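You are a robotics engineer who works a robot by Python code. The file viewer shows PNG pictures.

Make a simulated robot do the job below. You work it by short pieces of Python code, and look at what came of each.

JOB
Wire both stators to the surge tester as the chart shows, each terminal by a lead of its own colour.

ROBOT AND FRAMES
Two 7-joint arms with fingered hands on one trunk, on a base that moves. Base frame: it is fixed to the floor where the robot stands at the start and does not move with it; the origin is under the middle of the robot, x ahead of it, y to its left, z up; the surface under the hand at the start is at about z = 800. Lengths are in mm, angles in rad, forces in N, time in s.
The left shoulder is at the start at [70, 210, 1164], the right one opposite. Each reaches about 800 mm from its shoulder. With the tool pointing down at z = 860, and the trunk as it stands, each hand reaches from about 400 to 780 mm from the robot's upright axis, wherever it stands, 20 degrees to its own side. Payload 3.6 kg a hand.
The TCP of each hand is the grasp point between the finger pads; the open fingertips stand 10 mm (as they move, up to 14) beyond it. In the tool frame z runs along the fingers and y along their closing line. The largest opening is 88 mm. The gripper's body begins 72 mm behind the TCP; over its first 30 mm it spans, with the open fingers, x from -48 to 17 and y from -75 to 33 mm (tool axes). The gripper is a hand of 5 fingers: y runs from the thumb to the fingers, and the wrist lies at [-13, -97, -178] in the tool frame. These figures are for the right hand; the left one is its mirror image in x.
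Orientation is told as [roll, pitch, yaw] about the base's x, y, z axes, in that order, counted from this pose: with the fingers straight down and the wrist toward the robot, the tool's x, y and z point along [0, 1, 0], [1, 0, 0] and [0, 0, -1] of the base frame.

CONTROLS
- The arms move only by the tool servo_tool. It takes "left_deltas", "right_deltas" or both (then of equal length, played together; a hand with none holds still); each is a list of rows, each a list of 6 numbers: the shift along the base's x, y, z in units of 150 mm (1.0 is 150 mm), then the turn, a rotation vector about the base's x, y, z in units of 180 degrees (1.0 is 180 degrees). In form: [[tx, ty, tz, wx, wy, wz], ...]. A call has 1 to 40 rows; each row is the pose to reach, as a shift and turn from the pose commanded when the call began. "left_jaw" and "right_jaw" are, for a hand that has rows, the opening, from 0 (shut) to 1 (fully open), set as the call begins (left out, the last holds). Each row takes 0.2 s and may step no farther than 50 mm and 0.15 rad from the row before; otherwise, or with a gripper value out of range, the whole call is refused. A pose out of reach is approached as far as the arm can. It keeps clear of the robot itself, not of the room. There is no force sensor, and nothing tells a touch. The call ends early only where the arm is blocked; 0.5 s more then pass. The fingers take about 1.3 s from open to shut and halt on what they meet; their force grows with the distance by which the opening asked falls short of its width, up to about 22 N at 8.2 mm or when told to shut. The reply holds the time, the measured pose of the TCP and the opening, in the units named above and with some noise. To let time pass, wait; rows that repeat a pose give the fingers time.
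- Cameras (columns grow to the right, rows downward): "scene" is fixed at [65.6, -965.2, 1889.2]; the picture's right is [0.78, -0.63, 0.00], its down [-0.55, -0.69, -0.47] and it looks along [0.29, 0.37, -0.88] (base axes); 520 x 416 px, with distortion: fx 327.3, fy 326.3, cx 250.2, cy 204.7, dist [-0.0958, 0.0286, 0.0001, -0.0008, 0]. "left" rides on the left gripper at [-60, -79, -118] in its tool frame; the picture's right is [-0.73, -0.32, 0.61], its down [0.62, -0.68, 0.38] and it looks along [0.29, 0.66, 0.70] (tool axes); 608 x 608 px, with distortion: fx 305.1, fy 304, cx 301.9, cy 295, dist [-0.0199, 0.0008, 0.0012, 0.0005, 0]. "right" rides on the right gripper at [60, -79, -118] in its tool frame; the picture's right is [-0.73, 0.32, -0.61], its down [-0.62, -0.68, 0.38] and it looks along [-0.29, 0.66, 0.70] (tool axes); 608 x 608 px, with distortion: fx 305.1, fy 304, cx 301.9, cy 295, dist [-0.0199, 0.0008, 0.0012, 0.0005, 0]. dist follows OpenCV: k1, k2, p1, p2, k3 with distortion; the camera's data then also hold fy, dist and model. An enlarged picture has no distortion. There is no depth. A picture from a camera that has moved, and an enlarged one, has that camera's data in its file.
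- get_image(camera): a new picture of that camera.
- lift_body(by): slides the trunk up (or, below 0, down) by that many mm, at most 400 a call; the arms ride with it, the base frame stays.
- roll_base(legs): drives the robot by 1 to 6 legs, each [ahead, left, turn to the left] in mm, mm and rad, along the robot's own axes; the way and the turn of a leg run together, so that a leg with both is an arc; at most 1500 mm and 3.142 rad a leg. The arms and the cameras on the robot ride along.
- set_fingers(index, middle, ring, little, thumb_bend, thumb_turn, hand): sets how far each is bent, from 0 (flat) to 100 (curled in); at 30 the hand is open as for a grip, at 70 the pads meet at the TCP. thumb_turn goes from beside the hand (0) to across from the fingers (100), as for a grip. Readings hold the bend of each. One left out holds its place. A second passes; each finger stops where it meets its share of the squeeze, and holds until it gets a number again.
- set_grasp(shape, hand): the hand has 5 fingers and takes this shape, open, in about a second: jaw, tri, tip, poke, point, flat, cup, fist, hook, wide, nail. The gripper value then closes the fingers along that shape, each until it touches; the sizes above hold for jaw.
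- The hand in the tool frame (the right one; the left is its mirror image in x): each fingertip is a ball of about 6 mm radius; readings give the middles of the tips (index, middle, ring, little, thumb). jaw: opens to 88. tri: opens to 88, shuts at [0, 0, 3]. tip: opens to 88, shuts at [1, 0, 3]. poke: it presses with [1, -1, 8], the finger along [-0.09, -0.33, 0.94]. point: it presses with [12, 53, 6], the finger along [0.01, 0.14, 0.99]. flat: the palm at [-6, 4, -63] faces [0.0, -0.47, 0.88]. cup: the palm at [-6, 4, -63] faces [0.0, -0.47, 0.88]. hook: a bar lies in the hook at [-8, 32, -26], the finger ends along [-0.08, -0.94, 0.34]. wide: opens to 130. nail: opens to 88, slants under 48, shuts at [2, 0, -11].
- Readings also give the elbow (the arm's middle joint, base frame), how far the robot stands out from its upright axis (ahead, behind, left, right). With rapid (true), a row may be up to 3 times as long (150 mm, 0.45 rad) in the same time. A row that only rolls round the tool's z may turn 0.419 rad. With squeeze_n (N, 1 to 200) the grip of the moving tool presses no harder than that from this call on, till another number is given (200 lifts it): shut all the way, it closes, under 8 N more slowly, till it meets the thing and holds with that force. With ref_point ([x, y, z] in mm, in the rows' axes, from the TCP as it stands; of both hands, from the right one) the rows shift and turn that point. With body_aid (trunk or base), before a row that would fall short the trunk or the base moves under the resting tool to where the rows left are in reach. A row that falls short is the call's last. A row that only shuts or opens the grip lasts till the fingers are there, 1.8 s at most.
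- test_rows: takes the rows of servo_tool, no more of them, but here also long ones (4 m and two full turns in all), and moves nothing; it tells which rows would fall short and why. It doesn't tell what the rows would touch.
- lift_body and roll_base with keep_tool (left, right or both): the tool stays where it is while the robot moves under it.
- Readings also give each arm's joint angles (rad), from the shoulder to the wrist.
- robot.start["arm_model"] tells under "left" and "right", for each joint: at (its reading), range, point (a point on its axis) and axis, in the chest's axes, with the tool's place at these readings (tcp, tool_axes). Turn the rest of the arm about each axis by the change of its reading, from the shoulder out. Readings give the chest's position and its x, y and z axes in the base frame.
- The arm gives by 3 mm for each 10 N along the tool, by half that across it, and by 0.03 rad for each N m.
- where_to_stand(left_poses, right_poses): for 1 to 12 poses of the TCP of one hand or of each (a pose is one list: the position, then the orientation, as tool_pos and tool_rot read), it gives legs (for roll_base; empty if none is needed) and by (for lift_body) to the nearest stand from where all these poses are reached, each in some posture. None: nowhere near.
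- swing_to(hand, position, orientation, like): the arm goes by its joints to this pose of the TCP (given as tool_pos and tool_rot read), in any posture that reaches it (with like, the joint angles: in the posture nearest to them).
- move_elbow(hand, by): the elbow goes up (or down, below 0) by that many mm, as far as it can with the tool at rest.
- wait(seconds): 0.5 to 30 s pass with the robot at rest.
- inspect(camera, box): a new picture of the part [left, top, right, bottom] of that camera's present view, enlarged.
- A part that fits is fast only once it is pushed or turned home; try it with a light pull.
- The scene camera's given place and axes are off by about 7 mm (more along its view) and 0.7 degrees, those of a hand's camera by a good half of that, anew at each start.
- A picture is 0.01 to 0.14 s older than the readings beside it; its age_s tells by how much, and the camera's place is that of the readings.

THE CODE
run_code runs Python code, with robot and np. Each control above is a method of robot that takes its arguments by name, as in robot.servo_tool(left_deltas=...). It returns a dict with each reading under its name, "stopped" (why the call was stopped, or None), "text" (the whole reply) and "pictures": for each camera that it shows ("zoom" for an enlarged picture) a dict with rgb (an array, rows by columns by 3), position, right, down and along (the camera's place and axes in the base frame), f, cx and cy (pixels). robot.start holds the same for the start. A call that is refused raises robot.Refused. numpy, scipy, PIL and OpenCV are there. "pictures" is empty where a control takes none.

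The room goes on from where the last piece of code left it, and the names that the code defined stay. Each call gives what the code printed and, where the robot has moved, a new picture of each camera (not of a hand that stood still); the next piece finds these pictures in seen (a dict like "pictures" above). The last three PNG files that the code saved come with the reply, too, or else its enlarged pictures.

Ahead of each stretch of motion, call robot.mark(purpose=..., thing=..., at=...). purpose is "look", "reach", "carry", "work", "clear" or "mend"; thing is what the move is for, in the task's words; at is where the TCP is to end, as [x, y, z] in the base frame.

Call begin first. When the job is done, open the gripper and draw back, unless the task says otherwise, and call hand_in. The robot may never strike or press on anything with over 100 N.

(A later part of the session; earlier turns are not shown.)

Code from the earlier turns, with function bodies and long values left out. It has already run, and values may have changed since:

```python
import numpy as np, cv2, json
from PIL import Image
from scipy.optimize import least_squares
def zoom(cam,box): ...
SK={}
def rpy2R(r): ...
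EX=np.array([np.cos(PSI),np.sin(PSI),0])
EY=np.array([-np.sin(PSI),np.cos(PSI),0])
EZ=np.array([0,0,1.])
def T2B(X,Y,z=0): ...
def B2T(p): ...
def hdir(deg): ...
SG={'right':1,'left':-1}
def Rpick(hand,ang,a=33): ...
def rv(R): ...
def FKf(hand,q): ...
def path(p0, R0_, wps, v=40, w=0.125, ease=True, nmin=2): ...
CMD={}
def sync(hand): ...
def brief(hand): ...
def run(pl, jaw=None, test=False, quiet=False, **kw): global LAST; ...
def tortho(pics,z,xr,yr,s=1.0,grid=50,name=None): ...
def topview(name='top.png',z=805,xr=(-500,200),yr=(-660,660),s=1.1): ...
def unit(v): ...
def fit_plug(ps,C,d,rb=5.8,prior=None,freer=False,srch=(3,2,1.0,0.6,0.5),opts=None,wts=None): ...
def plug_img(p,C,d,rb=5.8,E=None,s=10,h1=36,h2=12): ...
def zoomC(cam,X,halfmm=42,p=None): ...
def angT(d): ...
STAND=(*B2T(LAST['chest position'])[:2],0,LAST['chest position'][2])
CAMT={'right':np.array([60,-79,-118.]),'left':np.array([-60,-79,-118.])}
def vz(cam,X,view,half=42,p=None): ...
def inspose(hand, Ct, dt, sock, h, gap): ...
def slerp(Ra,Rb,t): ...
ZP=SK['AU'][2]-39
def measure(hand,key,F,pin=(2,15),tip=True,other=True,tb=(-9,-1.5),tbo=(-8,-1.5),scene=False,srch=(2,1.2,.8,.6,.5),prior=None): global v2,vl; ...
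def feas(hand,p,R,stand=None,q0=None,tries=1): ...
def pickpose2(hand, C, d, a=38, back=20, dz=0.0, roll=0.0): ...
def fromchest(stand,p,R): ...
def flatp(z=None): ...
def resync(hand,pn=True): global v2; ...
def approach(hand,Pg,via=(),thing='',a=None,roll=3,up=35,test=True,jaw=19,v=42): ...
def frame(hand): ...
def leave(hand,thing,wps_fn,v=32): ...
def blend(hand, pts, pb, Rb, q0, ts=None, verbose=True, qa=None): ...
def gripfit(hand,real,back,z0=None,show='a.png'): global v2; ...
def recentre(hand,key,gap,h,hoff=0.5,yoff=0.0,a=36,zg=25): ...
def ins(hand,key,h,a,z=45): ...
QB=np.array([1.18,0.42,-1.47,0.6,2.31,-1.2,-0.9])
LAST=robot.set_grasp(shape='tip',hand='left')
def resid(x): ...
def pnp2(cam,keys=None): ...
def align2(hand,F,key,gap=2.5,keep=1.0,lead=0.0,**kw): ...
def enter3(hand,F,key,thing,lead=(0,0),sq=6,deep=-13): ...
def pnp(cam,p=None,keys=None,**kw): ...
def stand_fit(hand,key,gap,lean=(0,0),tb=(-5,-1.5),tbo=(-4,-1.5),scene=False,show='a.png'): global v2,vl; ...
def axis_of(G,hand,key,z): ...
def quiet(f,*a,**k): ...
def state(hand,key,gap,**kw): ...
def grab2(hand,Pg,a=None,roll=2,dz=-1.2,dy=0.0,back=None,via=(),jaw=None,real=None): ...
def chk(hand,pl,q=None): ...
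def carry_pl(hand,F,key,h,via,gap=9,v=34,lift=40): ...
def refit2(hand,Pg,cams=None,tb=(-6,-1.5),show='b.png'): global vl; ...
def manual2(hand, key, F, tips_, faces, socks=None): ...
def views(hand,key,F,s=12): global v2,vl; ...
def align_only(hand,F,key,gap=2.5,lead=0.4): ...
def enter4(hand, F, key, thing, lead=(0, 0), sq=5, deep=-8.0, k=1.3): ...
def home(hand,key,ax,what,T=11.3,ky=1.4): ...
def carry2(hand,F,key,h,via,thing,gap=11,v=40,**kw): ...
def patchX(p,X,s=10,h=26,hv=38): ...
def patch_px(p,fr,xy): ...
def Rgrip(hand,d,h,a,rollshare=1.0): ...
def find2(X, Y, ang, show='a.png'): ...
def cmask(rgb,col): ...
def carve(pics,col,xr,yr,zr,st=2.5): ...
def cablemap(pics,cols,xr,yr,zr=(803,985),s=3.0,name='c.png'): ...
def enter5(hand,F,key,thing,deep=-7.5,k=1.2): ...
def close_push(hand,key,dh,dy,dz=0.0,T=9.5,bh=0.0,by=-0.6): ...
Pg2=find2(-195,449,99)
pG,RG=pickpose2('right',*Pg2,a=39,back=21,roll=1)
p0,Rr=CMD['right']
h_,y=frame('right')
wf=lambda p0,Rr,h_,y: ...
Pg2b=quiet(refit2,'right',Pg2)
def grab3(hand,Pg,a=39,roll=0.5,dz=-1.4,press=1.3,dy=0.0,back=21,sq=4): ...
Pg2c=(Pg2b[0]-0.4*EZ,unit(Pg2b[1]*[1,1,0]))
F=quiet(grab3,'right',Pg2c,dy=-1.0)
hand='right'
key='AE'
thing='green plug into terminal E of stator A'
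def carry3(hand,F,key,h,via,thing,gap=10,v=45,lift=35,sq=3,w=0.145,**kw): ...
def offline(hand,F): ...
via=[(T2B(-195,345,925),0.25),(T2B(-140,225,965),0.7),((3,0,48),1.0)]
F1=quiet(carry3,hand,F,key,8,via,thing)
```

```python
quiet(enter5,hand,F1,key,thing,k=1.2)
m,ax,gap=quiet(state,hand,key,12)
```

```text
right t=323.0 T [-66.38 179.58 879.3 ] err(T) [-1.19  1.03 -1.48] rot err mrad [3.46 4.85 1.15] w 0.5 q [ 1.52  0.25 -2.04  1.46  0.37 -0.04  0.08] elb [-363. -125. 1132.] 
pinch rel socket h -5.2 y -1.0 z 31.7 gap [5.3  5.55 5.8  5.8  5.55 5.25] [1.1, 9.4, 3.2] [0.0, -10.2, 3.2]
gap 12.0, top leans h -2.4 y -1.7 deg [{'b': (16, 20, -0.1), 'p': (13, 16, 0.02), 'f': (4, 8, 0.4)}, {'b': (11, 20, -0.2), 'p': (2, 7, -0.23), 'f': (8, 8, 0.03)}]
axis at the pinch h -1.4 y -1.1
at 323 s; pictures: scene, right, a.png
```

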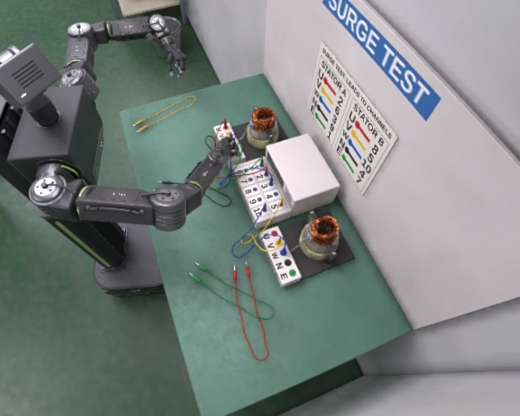

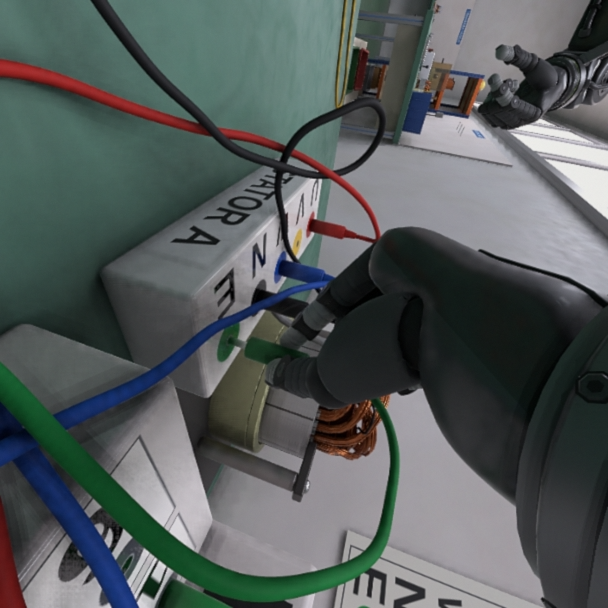

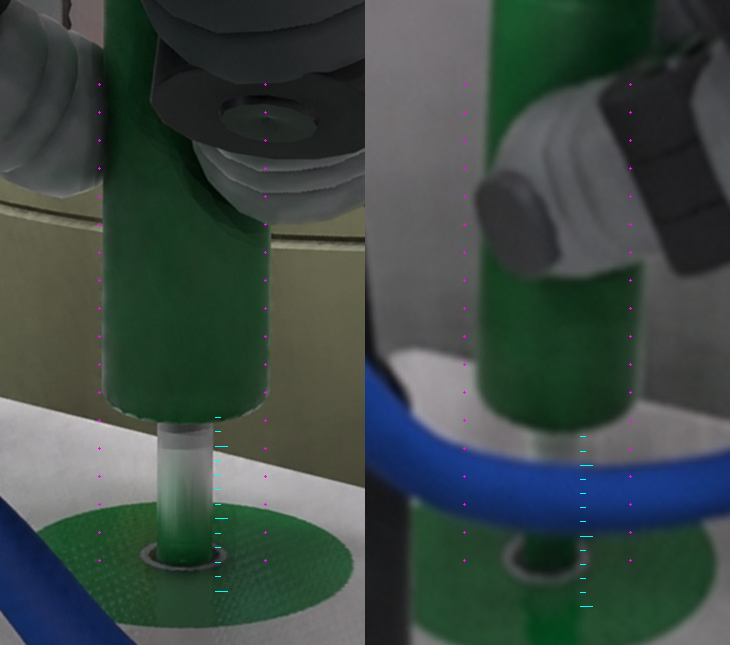

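```python
m=quiet(recentre,hand,key,12.1,16,hoff=0.0,yoff=-1.0,a=52,zg=25)
m,ax,gap=quiet(state,hand,key,12.1)
```

```text
right t=325.5 T [-59.1  179.83 884.1 ] err(T) [ 0.24  0.73 -2.59] rot err mrad [0.8  3.46 3.43] w 20.1 q [ 1.78 -0.01 -2.44  1.19  0.42  0.45  0.5 ] elb [-343.  -56. 1196.] 
pinch rel socket h 0.3 y -1.5 z 35.3 gap [4.8  4.65 4.15 3.1  3.1  5.1 ] [-0.4, 15.2, 2.7] [0.4, -15.9, 2.2]
pinch rel socket h 0.3 y -1.5 z 35.3 gap [4.8  4.5  4.15 3.1  3.15 5.1 ] [-0.4, 15.2, 2.7] [0.4, -15.9, 2.2]
gap 11.8, top leans h 1.5 y -2.2 deg [{'b': (26, 26, 0.06), 'p': (10, 14, -0.02), 'f': (8, 8, 0.0)}, {'b': (9, 21, -0.23), 'p': (4, 7, 0.14), 'f': (8, 8, 0.0)}]
axis at the pinch h 1.1 y -1.7
at 325 s; pictures: scene, right, a.png
```

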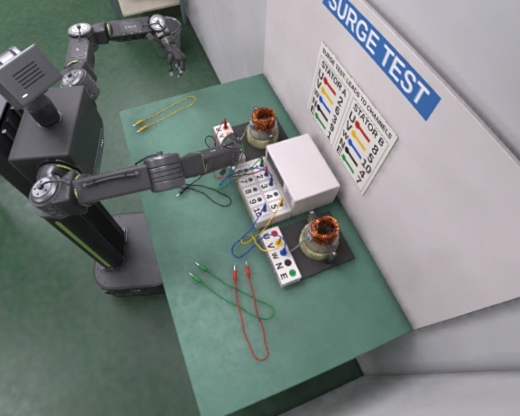

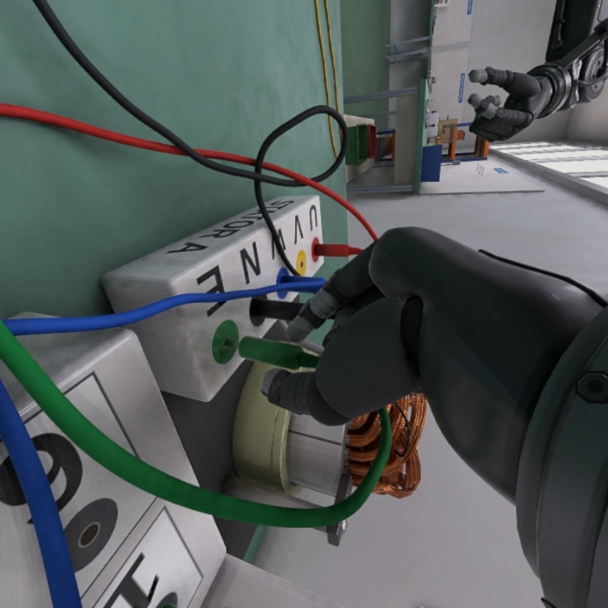

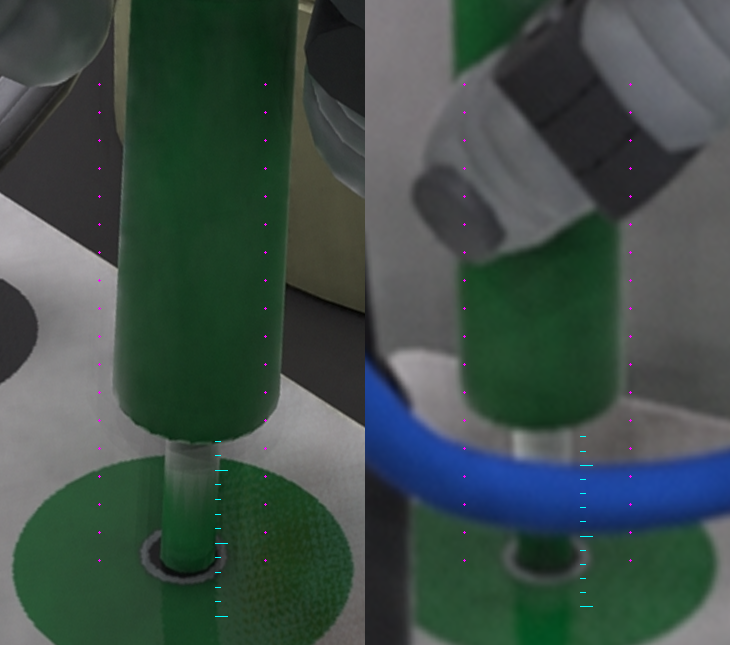

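```python
m,ax,gap=close_push(hand,key,1.3,0.7,dz=0.5,T=9.8,bh=-1.8,by=-0.3)
```

```text
right t=327.4 T [-59.59 181.35 877.4 ] err(T) [0.33 2.01 0.01] rot err mrad [1.71 0.43 1.43] w 5.7 q [ 1.72  0.02 -2.37  1.17  0.27  0.43  0.58] elb [-342.  -64. 1183.] 
pinch rel socket h -0.1 y -0.1 z 28.9 gap [6.45 6.15 6.25 3.6  5.9  5.85] [1.0, 8.1, 3.4] [-0.1, -10.2, 1.7]
gap 5.6, top leans h 2.0 y 0.3 deg [{'b': (25, 26, 0.02), 'f': (7, 8, -0.03)}, {'b': (9, 25, -0.31), 'f': (5, 8, 0.12)}]
axis at the pinch h 1.3 y 0.0
at 327 s; pictures: scene, right, a.png
```

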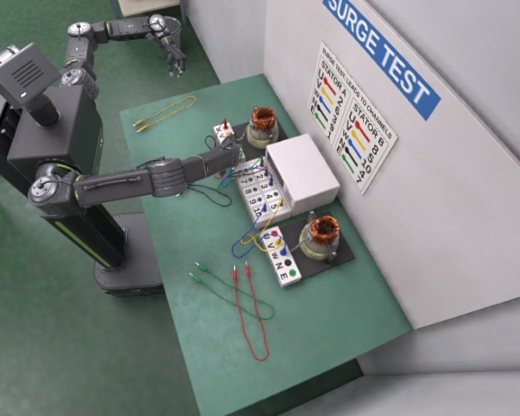

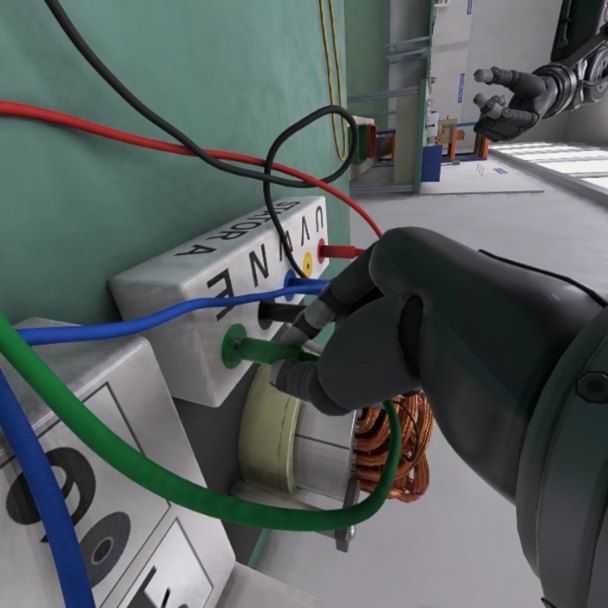

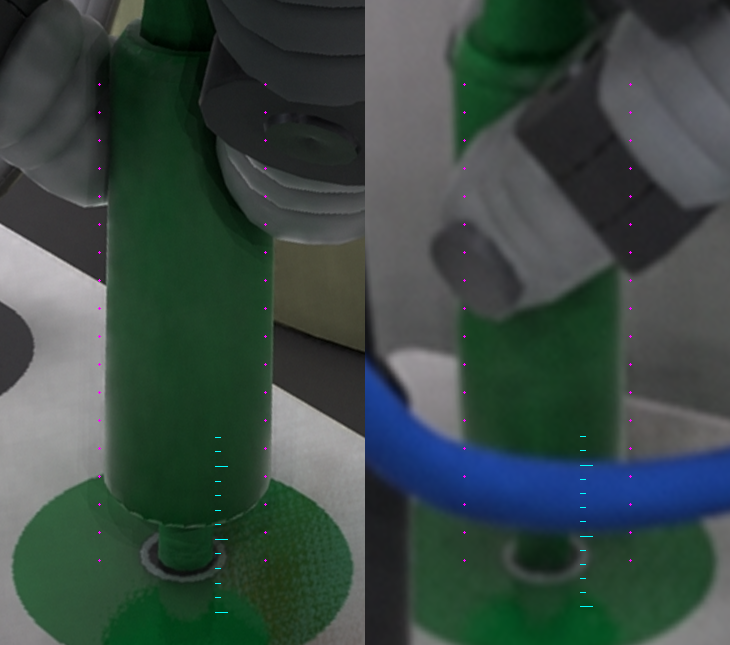

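```python
m,ax,gap=home(hand,key,ax*0.8,'green plug in terminal E of stator A',T=11.5,ky=1.2)
topview(z=ZP,xr=(-480,100),yr=(-250,650),s=1.4);
```

```text
right t=328.3 T [-61.08 180.76 870.2 ] err(T) [-0.5   2.9   4.31] rot err mrad [ 4.55 -4.66  2.43] w 4.8 q [ 1.68  0.04 -2.31  1.16  0.15  0.42  0.65] elb [-345.  -70. 1175.] 
pinch rel socket h -1.0 y -0.1 z 21.8 gap [ 0.5   0.4   0.45 -0.   -0.05 -0.05] [0.7, 8.0, 3.2] [-3.0, -9.0, 2.3]
gap 0.0, top leans h 0.2 y -0.2 deg [{'b': (22, 22, 0.03), 'f': (7, 8, 0.02)}, {'b': (5, 13, -0.34), 'f': (8, 8, -0.02)}]
axis at the pinch h 0.1 y -0.2
right t=329.5 T [-61.12 180.54 872.6 ] err(T) [-0.2   1.52 -3.29] rot err mrad [-0.26  1.49  2.43] w 4.9 q [ 1.66  0.07 -2.26  1.17  0.02  0.41  0.74] elb [-343.  -76. 1171.] 
pinch rel socket h -1.2 y -0.6 z 24.5 gap [ 0.6   1.65  0.5   0.2   0.15 -0.3 ] [0.8, 9.2, 4.5] [-0.8, -10.2, 3.2]
at 330 s; pictures: scene, right, a.png, c.png, top.png
```

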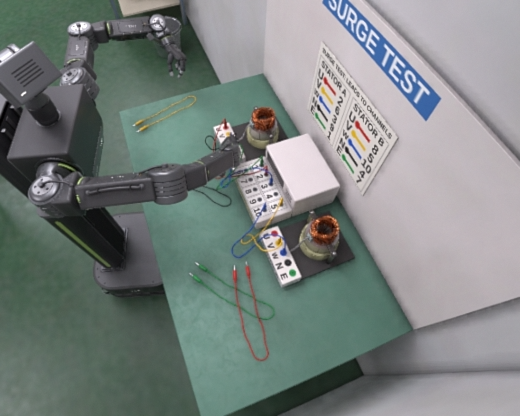

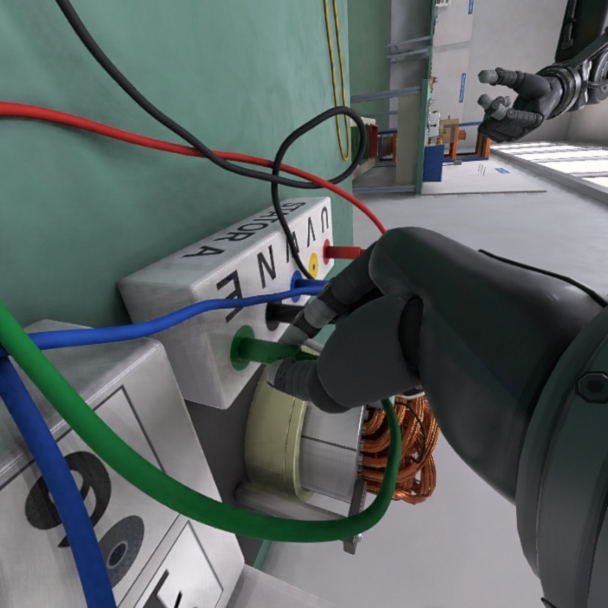

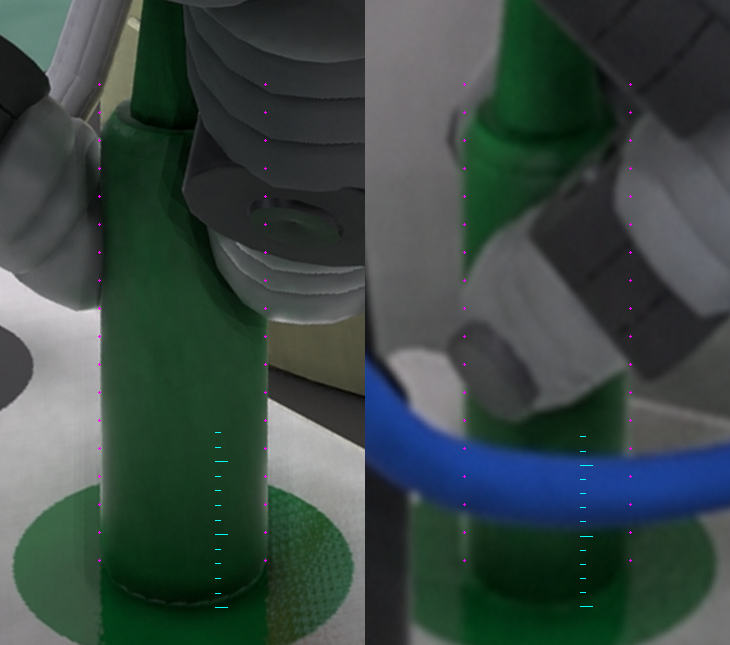

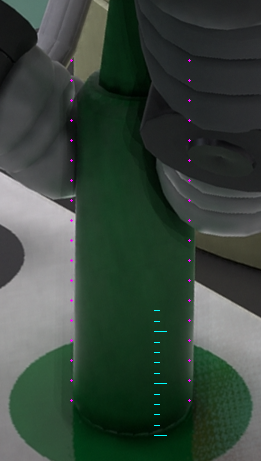

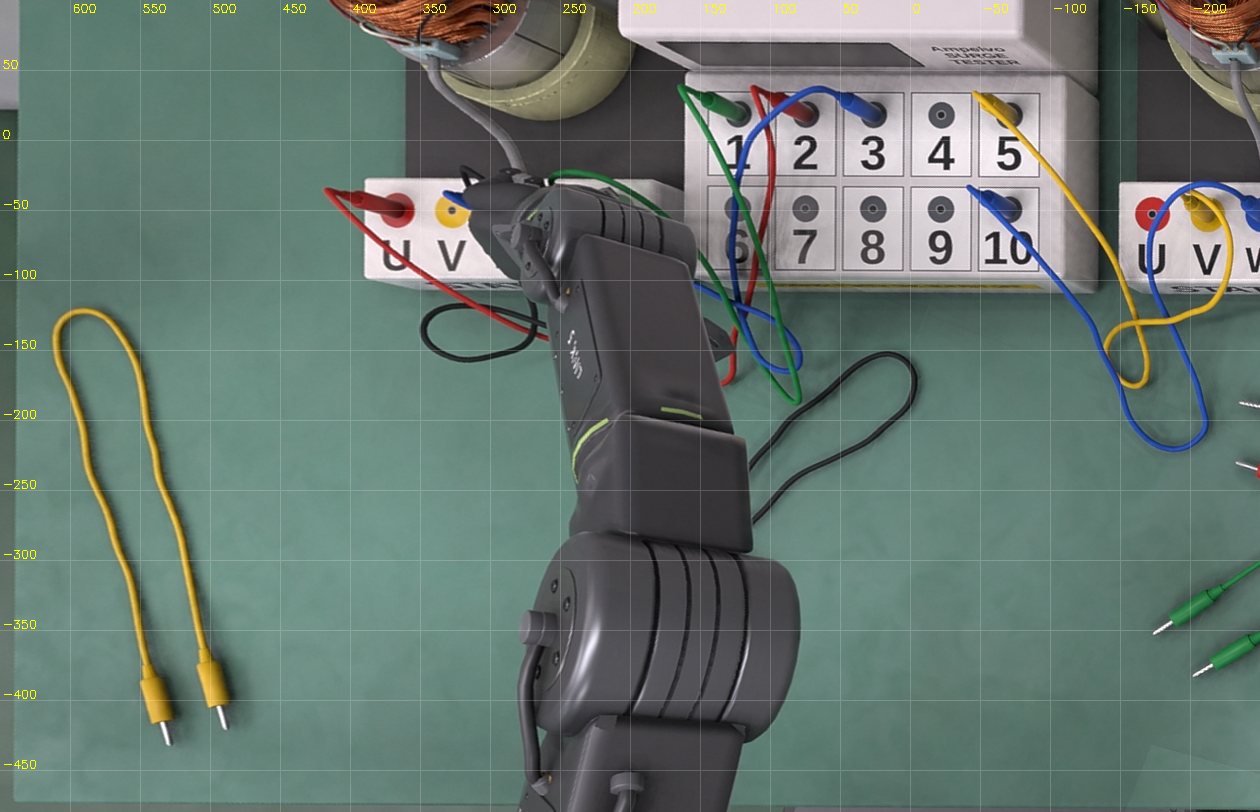

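```python
vl=quiet(pnp,'left'); Pk=find2(-378,193,158)
Image.fromarray(np.hstack([vz('left',T2B(-345,155,807),vl,110)['rgb'],cv2.resize(zoomC('scene',T2B(-340,150,807))['rgb'],(760,608),interpolation=cv2.INTER_CUBIC)])).save('b.png')
pG,RG=pickpose2('right',*Pk,a=38,back=21,roll=2); print(feas('right',pG,RG,tries=5)[:3],LAST['right_joint angles'])
```

```text
scene fit [-378.09  194.28  806.93] 167.3 [{'b': (28, 28, 0.01), 'p': (14, 14, -0.01)}]
(array([ 1.14,  0.41, -1.73,  1.68,  2.02, -0.94, -0.44]), np.float64(3.0901043952797435e-13), np.float64(0.4729256586020242)) [1.662, 0.066, -2.264, 1.173, 0.017, 0.407, 0.742]
at 330 s; pictures: a.png, b.png
```

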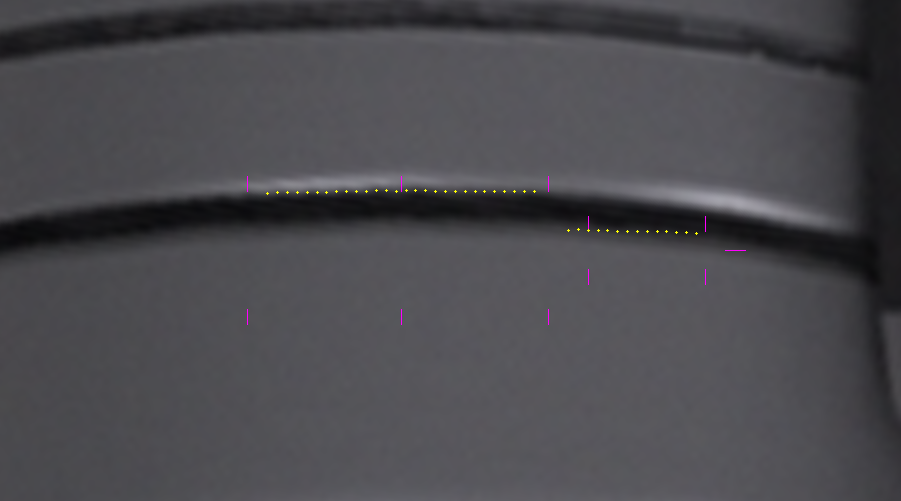

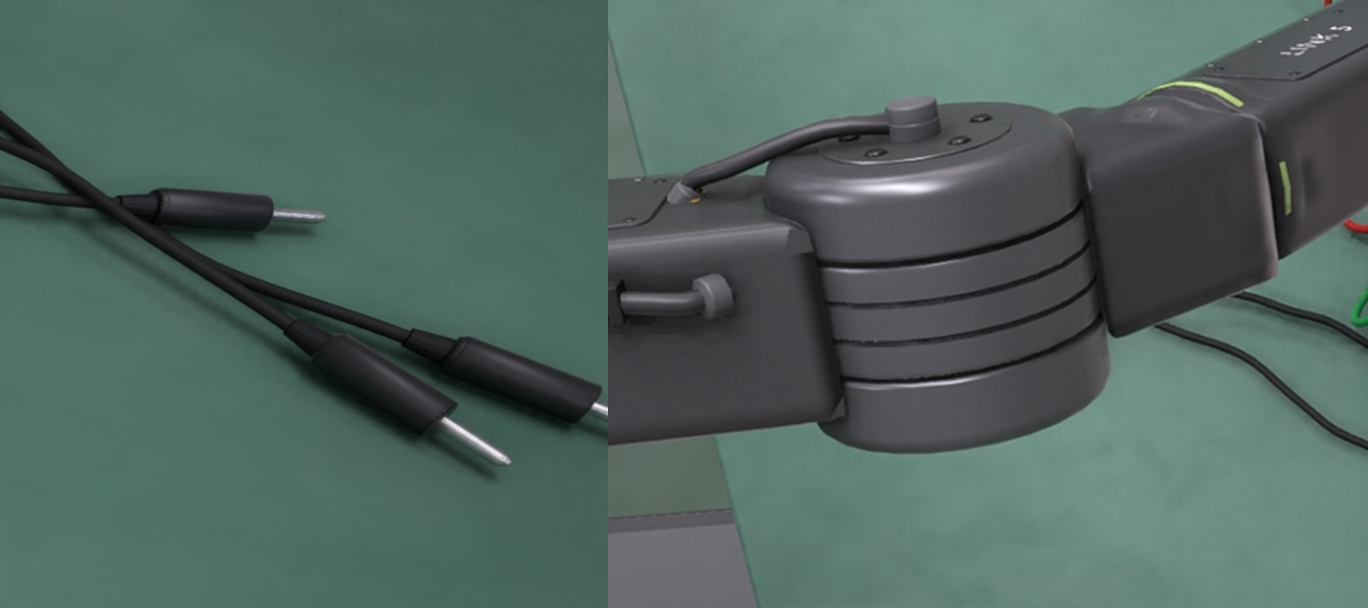

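```python
zl=vz('left',T2B(-360,160,807),vl,90)
tortho([zl],ZP,(-440,-250),(80,240),4.0,name='b.png')
C0,d0=T2B(-376,190,ZP),hdir(160)
Fk=fit_plug([vz('left',C0-8*d0,vl,45)],C0,d0,rb=5.9,prior=flatp(),srch=(4,3,2,1.2,.8,.6)); print(B2T(Fk['C']),angT(Fk['d']),Fk['info'])
Image.fromarray(plug_img(vz('left',C0-8*d0,vl,45),Fk['C'],Fk['d'],5.9,Fk['E'][0],h1=45,h2=25)).save('a.png')
```

```text
[-374.74  193.04  806.93] 154.38533453169114 [{'b': (41, 54, 0.01), 'p': (21, 28, -0.04), 'f': (2, 8, 0.14), 't': (2, 3, 0.1)}]
at 330 s; pictures: b.png, a.png
```

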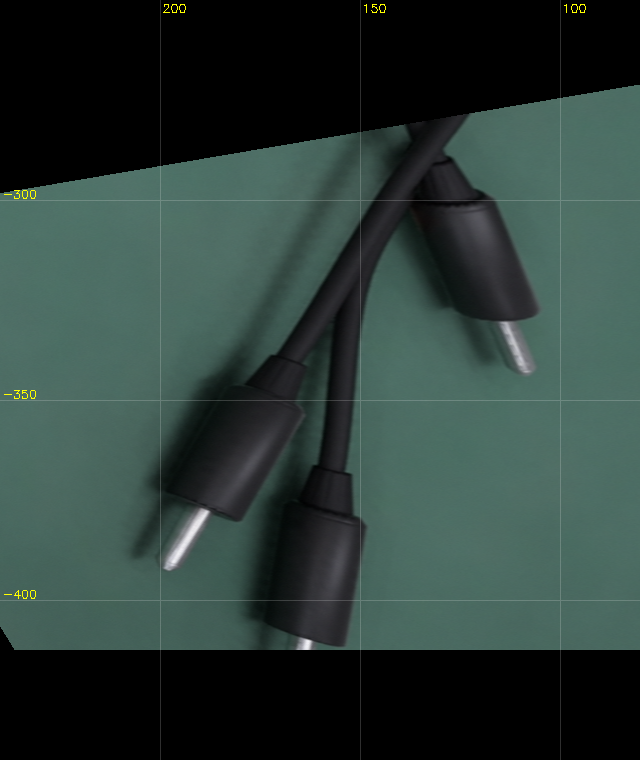

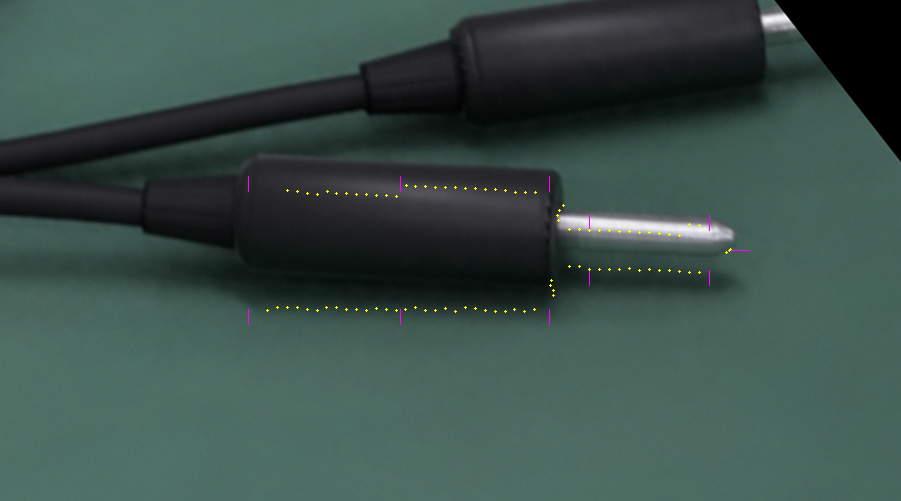

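```python
Pk=(T2B(-376,189,ZP),hdir(152))
pG,RG=pickpose2('left',*Pk,a=38,back=20,roll=2)
print(LAST['left_joint angles']); print(feas('left',pG,RG)[:3]); print(feas('left',pG,RG,q0=QB,tries=4)[:3])
quiet(resync,'left'); p0,Rr=CMD['left']
plL=path(p0,Rr,[(T2B(-290,370,960),slerp(Rr,RG,0.55)),(pG+48*EZ,RG)],42,0.14)
mm,qe=chk('left',plL+[(pG,RG)]); print(mm,qe)
pH,RH=ins('left','4',-8,38,48)
pl2=path(pG,RG,[(pG+35*EZ,RG),(T2B(-250,50,930),slerp(RG,RH,0.4)),(pH-70*EX+30*EZ,slerp(RG,RH,0.9)),(pH,RH)],45,0.145)
print(chk('left',pl2,qe))
run({'left':plL+[(pG,RG)]},test=True)
```

```text
[1.808, 1.838, -1.864, 1.676, -0.794, 1.243, 2.656]
(array([ 1.38,  0.5 , -2.03,  1.71, -0.82,  0.94,  2.34]), np.float64(1.0729428228760429e-13), np.float64(0.46976141616727785))
(array([ 1.26,  0.54, -1.88,  1.71,  2.18, -1.03, -0.72]), np.float64(2.3130378711348153e-13), np.float64(0.38208282620081424))

[ 0.32  0.38  0.4   0.42  0.44  0.42  0.39  0.28  0.13  0.   -0.65 -1.14 -1.35 -1.86] [-1.15  2.57  0.67  1.83 -0.23  0.71  1.9 ]
(array([-1.63, -1.19, -1.  , -1.04, -1.22, -1.46, -1.67, -1.92, -2.2 , -2.6 , -3.09, -3.59, -4.07, -4.45, -4.61]), array([-1.15,  2.57,  1.36,  1.67, -2.69,  0.85,  3.  ]))
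14 rows: every row is in reach
at 330 s; pictures: scene, 4188_zoom.png, 4189_zoom.png, 4190_zoom.png
```

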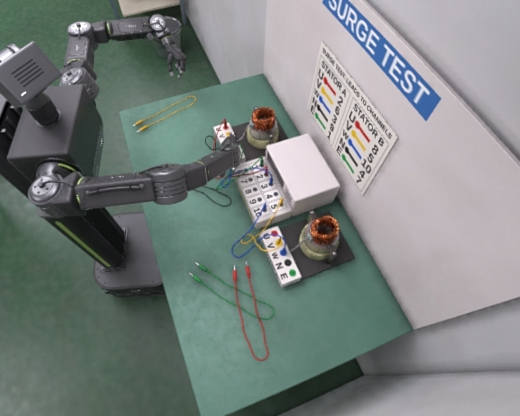

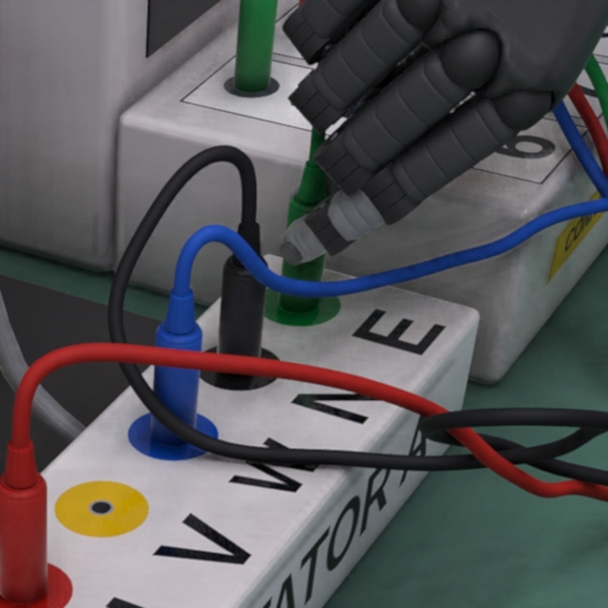

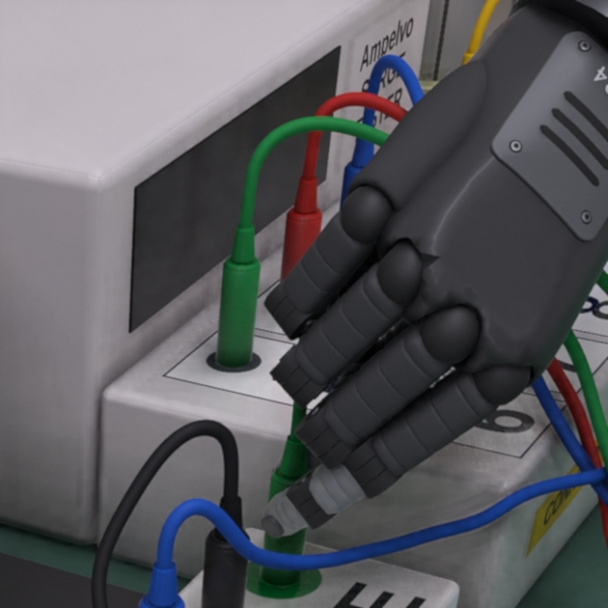

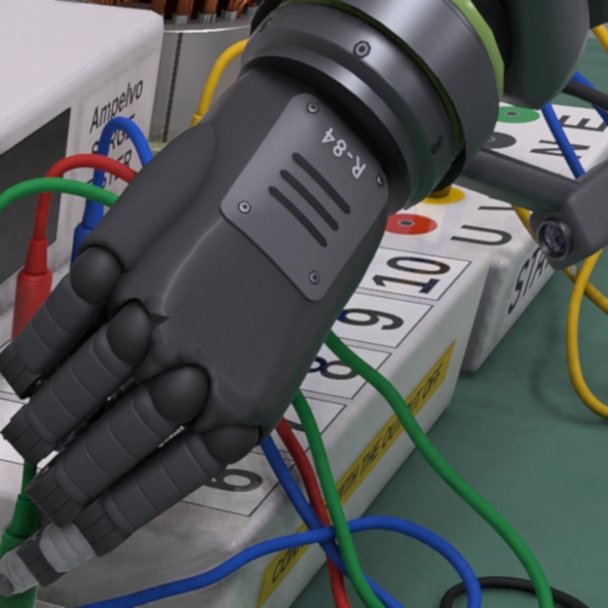

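```python
qa=np.array(LAST['left_joint angles']); pS=pG+95*EZ
qb=feas('left',pS,RG,q0=np.array([1.5,0.7,-2.0,1.8,2.3,-1.0,-0.7]))[0]; print(qb)
for t_ in np.linspace(0,1,9):
    pp,RR_,P_,A__=FKf('left',qa+(qb-qa)*t_); pw,Rw=fromchest(STAND,pp,RR_); print(B2T(pw).round(),'cam',B2T(pw+Rw@CAMT['left']).round())
p0,Rr=CMD['right']; h_,y=frame('right'); RPk=Rpick('right',88,40); pPk=T2B(-300,-165,965)
plR=[(p0,Rr)]+path(p0,Rr,[(p0-30*h_+5*EZ,Rr),(p0-85*h_+75*EZ,slerp(Rr,RPk,0.12)),(T2B(-230,20,1000),slerp(Rr,RPk,0.55)),(pPk,RPk)],42,0.14)
run({'right':plR},test=True)
```

```text
[ 1.47  0.6  -1.85  1.89  2.3  -1.07 -0.58]
[-190.  558.  985.] cam [-240.  623. 1115.]
[-126.  470. 1035.] cam [-209.  568. 1120.]
[ -71.  397. 1074.] cam [-176.  501. 1118.]
[ -25.  339. 1079.] cam [-147.  429. 1108.]
[  -5.  286. 1041.] cam [-134.  358. 1086.]
[-33. 234. 974.] cam [-149.  297. 1053.]
[-116.  191.  910.] cam [-196.  254. 1026.]
[-236.  171.  882.] cam [-255.  235. 1021.]
[-357.  178.  904.] cam [-300.  232. 1036.]
20 rows: right hand would fall short: row 19, 20 (row 19: joint 3, 7 at its end (1 is at the shoulder); short by 21.0 mm and 0.105 rad; another posture of the arm reaches the last pose; with body_aid the robot looks for a place from which the rows are in reach)
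right fingertips at the last pose, as now bent (base frame): [[211.0, -584.0, 960.0], [186.0, -619.0, 996.0], [180.0, -630.0, 990.0], [176.0, -641.0, 988.0], [192.0, -580.0, 960.0]]
at 330 s; pictures: scene
```

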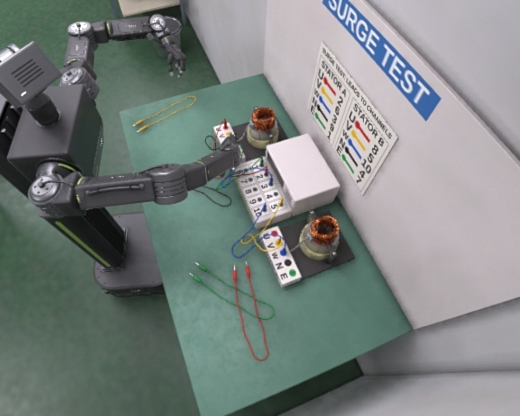

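```python
p0,Rr=CMD['right']; h_,y=frame('right')
bl=blend('right',[(p0-80*h_+70*EZ,0.15),(T2B(-185,100,1000),0.32),(T2B(-225,30,1005),0.5),(T2B(-265,-60,990),0.75)],pPk,RPk,np.array([1.35,1.54,-1.57,1.94,2.2,-0.66,0]))
plR=[(p0,Rr)]+path(p0,Rr,[(p0-30*h_+5*EZ,Rr)]+bl+[(pPk,RPk)],42,0.14)
run({'right':plR},test=True)
for pS,ang in ((T2B(-300,400,1010),185),(T2B(-330,330,1020),170),(T2B(-280,450,1000),200)):
    RS=Rpick('left',ang,36); qb=feas('left',pS,RS,q0=np.array([1.5,1.2,-2.0,1.9,2.3,-1.0,-0.7]))[0]; print(qb)
    print([B2T(fromchest(STAND,*FKf('left',qa+(qb-qa)*t_)[:2])[0]).round().tolist() for t_ in np.linspace(0,1,7)])
```

```text
goal q [ 1.22  1.54 -1.43  1.95  2.19 -0.66  0.01] 0.0 0.56
   [-138.  157.  946.] [ 1.72  0.45 -2.12  1.69  0.34  0.25  0.63] z [ 0.51  0.35 -0.78] cam z 979
   [-185.  100. 1000.] [ 1.68  0.83 -1.96  2.02  0.71  0.07  0.51] z [ 0.48  0.42 -0.77] cam z 1030
   [-225.   30. 1005.] [ 1.57  1.14 -1.81  2.21  1.1  -0.13  0.38] z [ 0.4   0.42 -0.82] cam z 1059
   [-265.  -60.  990.] [ 1.4   1.4  -1.59  2.21  1.65 -0.4   0.2 ] z [ 0.2   0.45 -0.87] cam z 1088
20 rows: every row is in reach
[ 1.5   1.58 -1.55  2.12  2.4  -1.36 -0.56]
[[-190.0, 558.0, 985.0], [-112.0, 496.0, 1072.0], [-43.0, 492.0, 1126.0], [-9.0, 504.0, 1099.0], [-47.0, 480.0, 1022.0], [-161.0, 429.0, 977.0], [-300.0, 400.0, 1010.0]]
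[ 1.79  1.31 -1.83  2.2   2.45 -1.28 -0.53]
[[-190.0, 558.0, 985.0], [-114.0, 471.0, 1074.0], [-49.0, 435.0, 1132.0], [-15.0, 413.0, 1110.0], [-56.0, 371.0, 1037.0], [-182.0, 329.0, 990.0], [-330.0, 330.0, 1020.0]]
[ 1.14  1.76 -1.28  2.04  2.46 -1.27 -0.64]
[[-190.0, 558.0, 985.0], [-116.0, 512.0, 1068.0], [-49.0, 529.0, 1118.0], [-17.0, 563.0, 1090.0], [-53.0, 556.0, 1013.0], [-156.0, 503.0, 966.0], [-280.0, 450.0, 1000.0]]
at 330 s; pictures: scene
```

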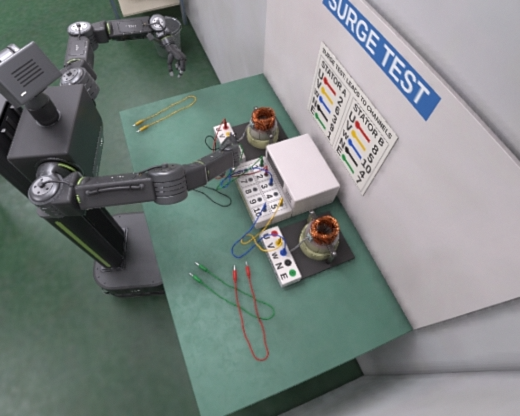

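```python
robot.mark(purpose='clear',thing='green plug in terminal E of stator A',at=pPk.round().tolist())
quiet(run,{'right':plR},jaw={'right':19/88},squeeze_n=8)
def R2rpy(R):
    s_=least_squares(lambda x:rv(rpy2R(x)@R.T),np.zeros(3)); 
    if s_.cost>1e-10: s_=least_squares(lambda x:rv(rpy2R(x)@R.T),np.array([0.1,0.1,2.0]))
    assert s_.cost<1e-10; return s_.x
pS=T2B(-280,345,1000); RS=Rpick('left',175,20); qb=feas('left',pS,RS,q0=np.array([1.5,1.2,-2.0,1.9,2.3,-1.0,-0.7]))[0]; print(qb)
print([B2T(fromchest(STAND,*FKf('left',qa+(qb-qa)*t_)[:2])[0]).round().tolist() for t_ in np.linspace(0,1,7)])
```

```text
right t=335.7 T [-302.92 -162.75  965.4 ] err(T) [-2.92  2.25  0.4 ] rot err mrad [ 4.15 -5.76 -2.1 ] w 17.5 q [ 2.    1.54 -2.22  1.97  2.21 -0.64  0.01] elb [-691. -300. 1154.] 
[ 1.76  1.4  -1.77  2.19  2.24 -1.2  -0.61]
[[-190.0, 558.0, 985.0], [-116.0, 478.0, 1070.0], [-53.0, 448.0, 1130.0], [-15.0, 435.0, 1120.0], [-38.0, 404.0, 1054.0], [-140.0, 362.0, 996.0], [-280.0, 345.0, 1000.0]]
at 336 s; pictures: scene, right
```

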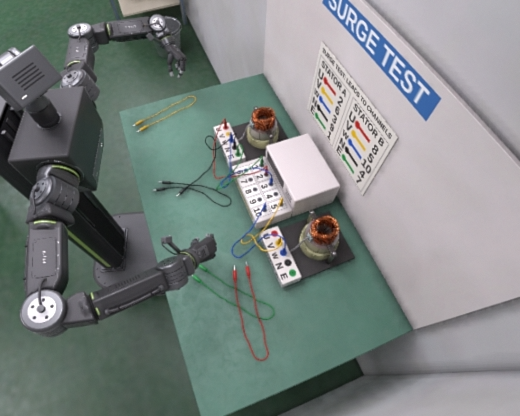

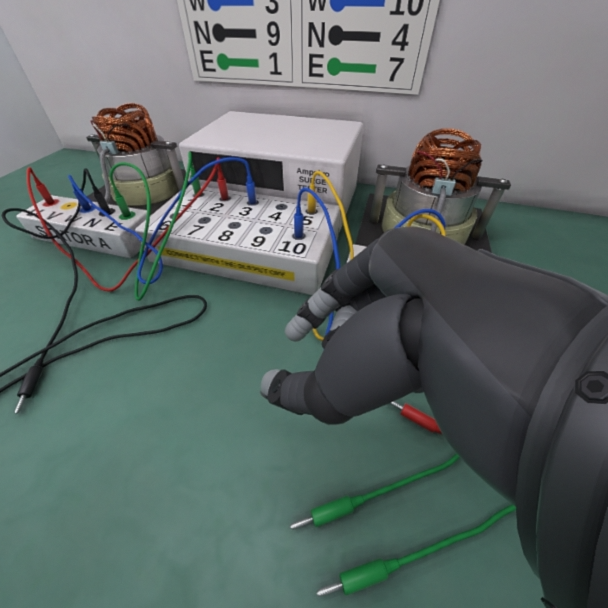

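```python
Pk=find2(-376,189,152)
pG,RG=pickpose2('left',*Pk,a=38,back=20,roll=2)
robot.mark(purpose='reach',thing='black plug for channel 4',at=pG.round().tolist())
try:
    LAST=robot.swing_to(hand='left',position=pS.round(1).tolist(),orientation=R2rpy(RS).tolist(),like=qb.tolist()); sync('left'); brief('left')
except robot.Refused as e: print('refused',e)
topview(z=ZP,xr=(-480,100),yr=(-250,650),s=1.4);
```

```text
scene fit [-376.78  189.55  806.93] 153.8 [{'b': (36, 36, 0.02), 'p': (14, 26, -0.11), 'f': (8, 8, 0.0), 't': (0, 3, -0.45)}]
left t=339.8 T [-279.53  344.31 1001.5 ] err(T) [0. 0. 0.] rot err mrad [0. 0. 0.] w 18.4 q [ 1.56  1.41 -1.55  2.19  2.22 -1.23 -0.59] elb [-369.  674. 1158.]
at 340 s; pictures: scene, left, a.png, top.png
```

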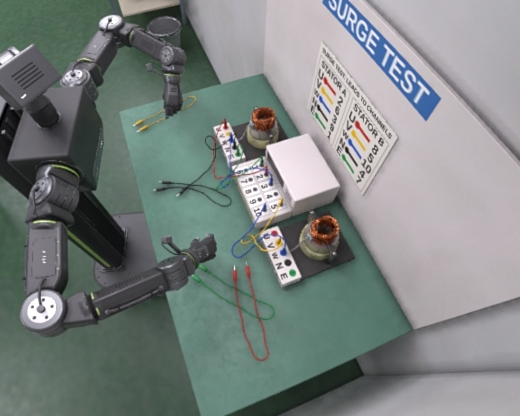

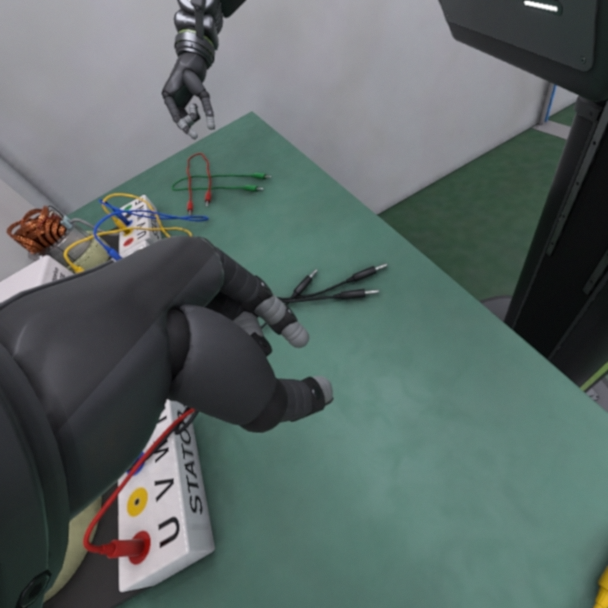

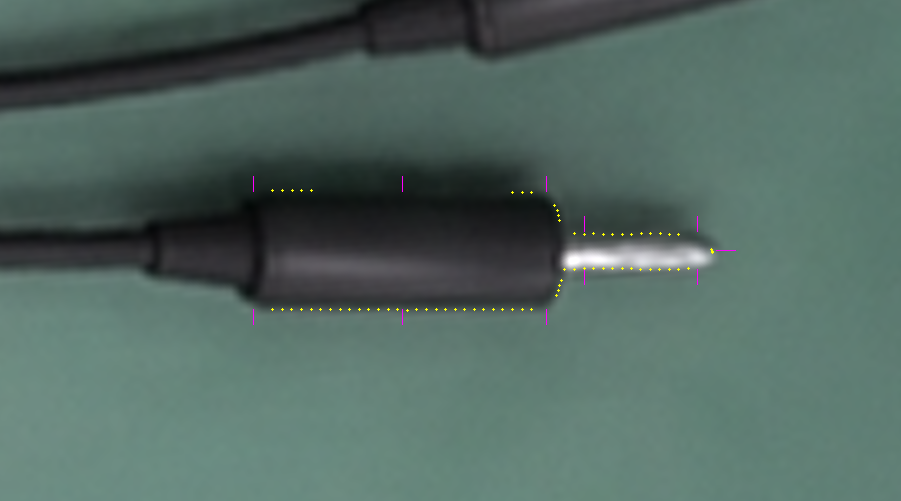

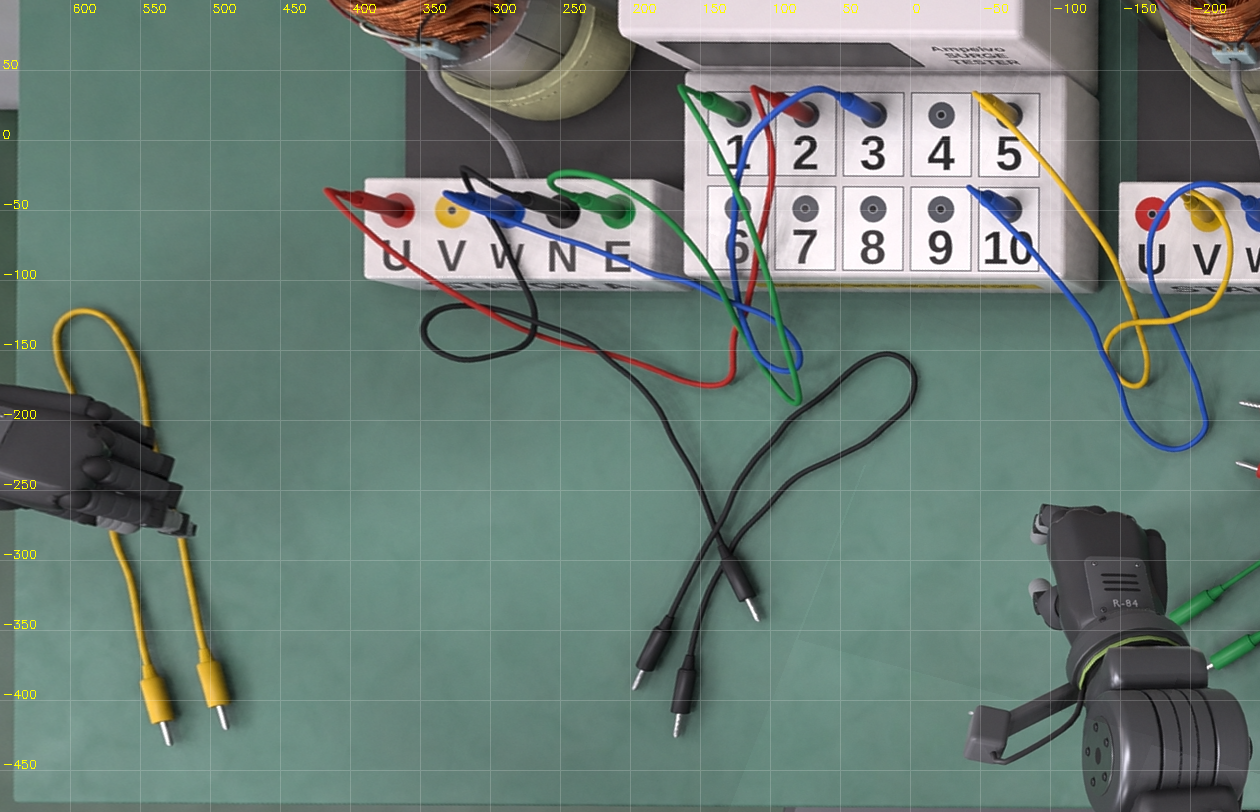

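```python
quiet(resync,'left')
quiet(approach,'left',Pk,thing='black plug for channel 4',a=38,up=48,v=40,roll=2)
Pk2=quiet(refit2,'left',Pk,cams=['right'])
```

```text
9 rows: every row is in reach
left t=341.9 T [-353.79  178.72  854.7 ] err(T) [ 3.56 -0.87 -2.1 ] rot err mrad [-1.1   4.49  4.9 ] w 18.4 q [ 1.26  0.62 -1.73  1.83  2.13 -1.11 -0.58] elb [-241.  490. 1074.] 
fit [-375.08  189.12  806.99] 152.4 pitch -1.9 [{'b': (8, 9, 0.1), 'p': (28, 28, -0.02), 'f': (8, 8, -0.0)}, {}]
at 342 s; pictures: scene, left, b.png
```

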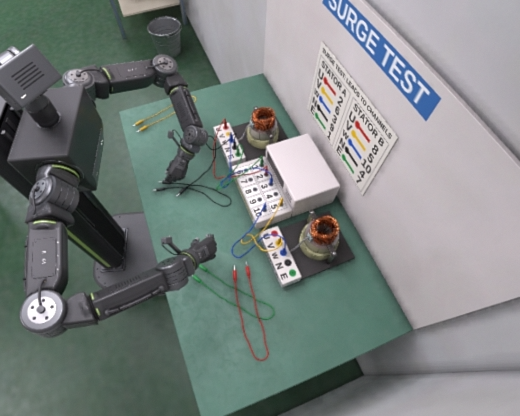

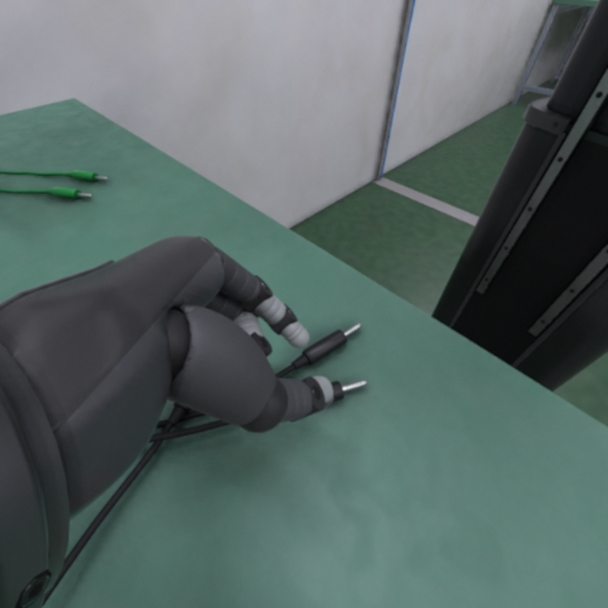

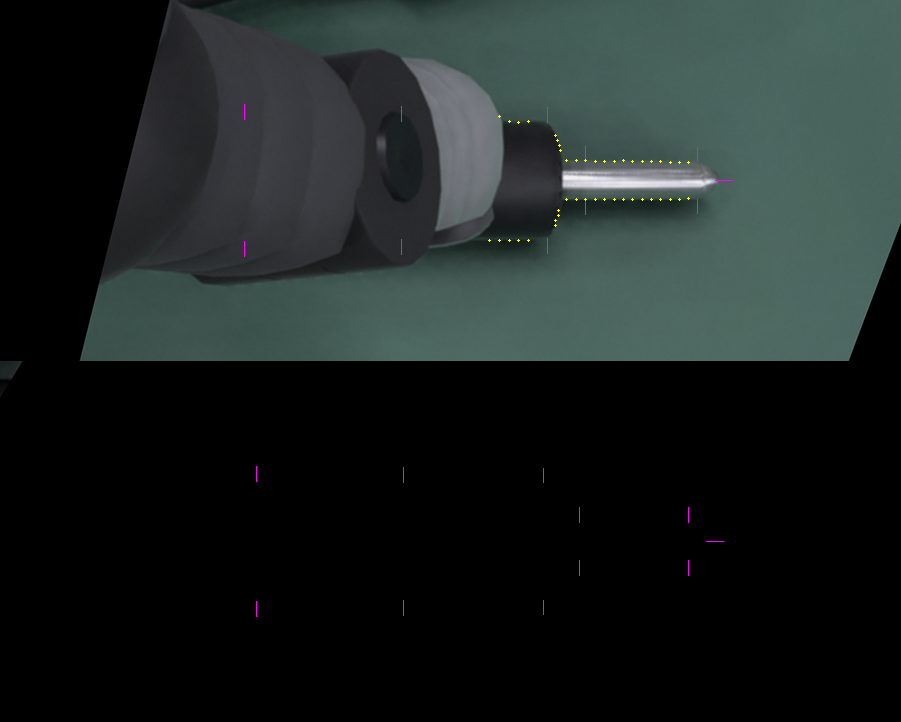

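```python
F=quiet(grab3,'left',Pk2,a=39,roll=2,dz=-2.0,press=0.5,dy=-2.0,back=20.5)
```

```text
left t=343.3 T [-355.76  180.29  809.6 ] err(T) [-1.19  0.06  2.06] rot err mrad [-2.69  8.44  7.6 ] w 18.4 q [ 1.19  0.58 -1.77  1.74  2.1  -1.08 -0.68] elb [-244.  482. 1053.] 
  open tips [-1.0, 15.8, 3.0] [-0.8, -16.7, 3.4]
left t=344.4 T [-354.74  178.42  810.2 ] err(T) [-0.17 -1.82  3.16] rot err mrad [-3.4   9.15  9.6 ] w 4.2 q [ 1.19  0.58 -1.77  1.73  2.1  -1.08 -0.68] elb [-248.  480. 1054.] 
  shut tips [-0.9, 9.6, 3.8] [-0.7, -10.2, 3.4]
in hand C [-16.17  -0.4   15.55] d [-0.784, -0.034, 0.62] a 38.3 skew -2.0 tip [-30.29  -1.02  26.71] [{'b': (20, 20, 0.0), 'p': (20, 28, -0.01), 'f': (8, 8, -0.03), 't': (3, 3, 0.02)}]
  grip 20.2 behind the face, off the line 0.0 axis z 807.7
at 344 s; pictures: scene, left, a.png
```

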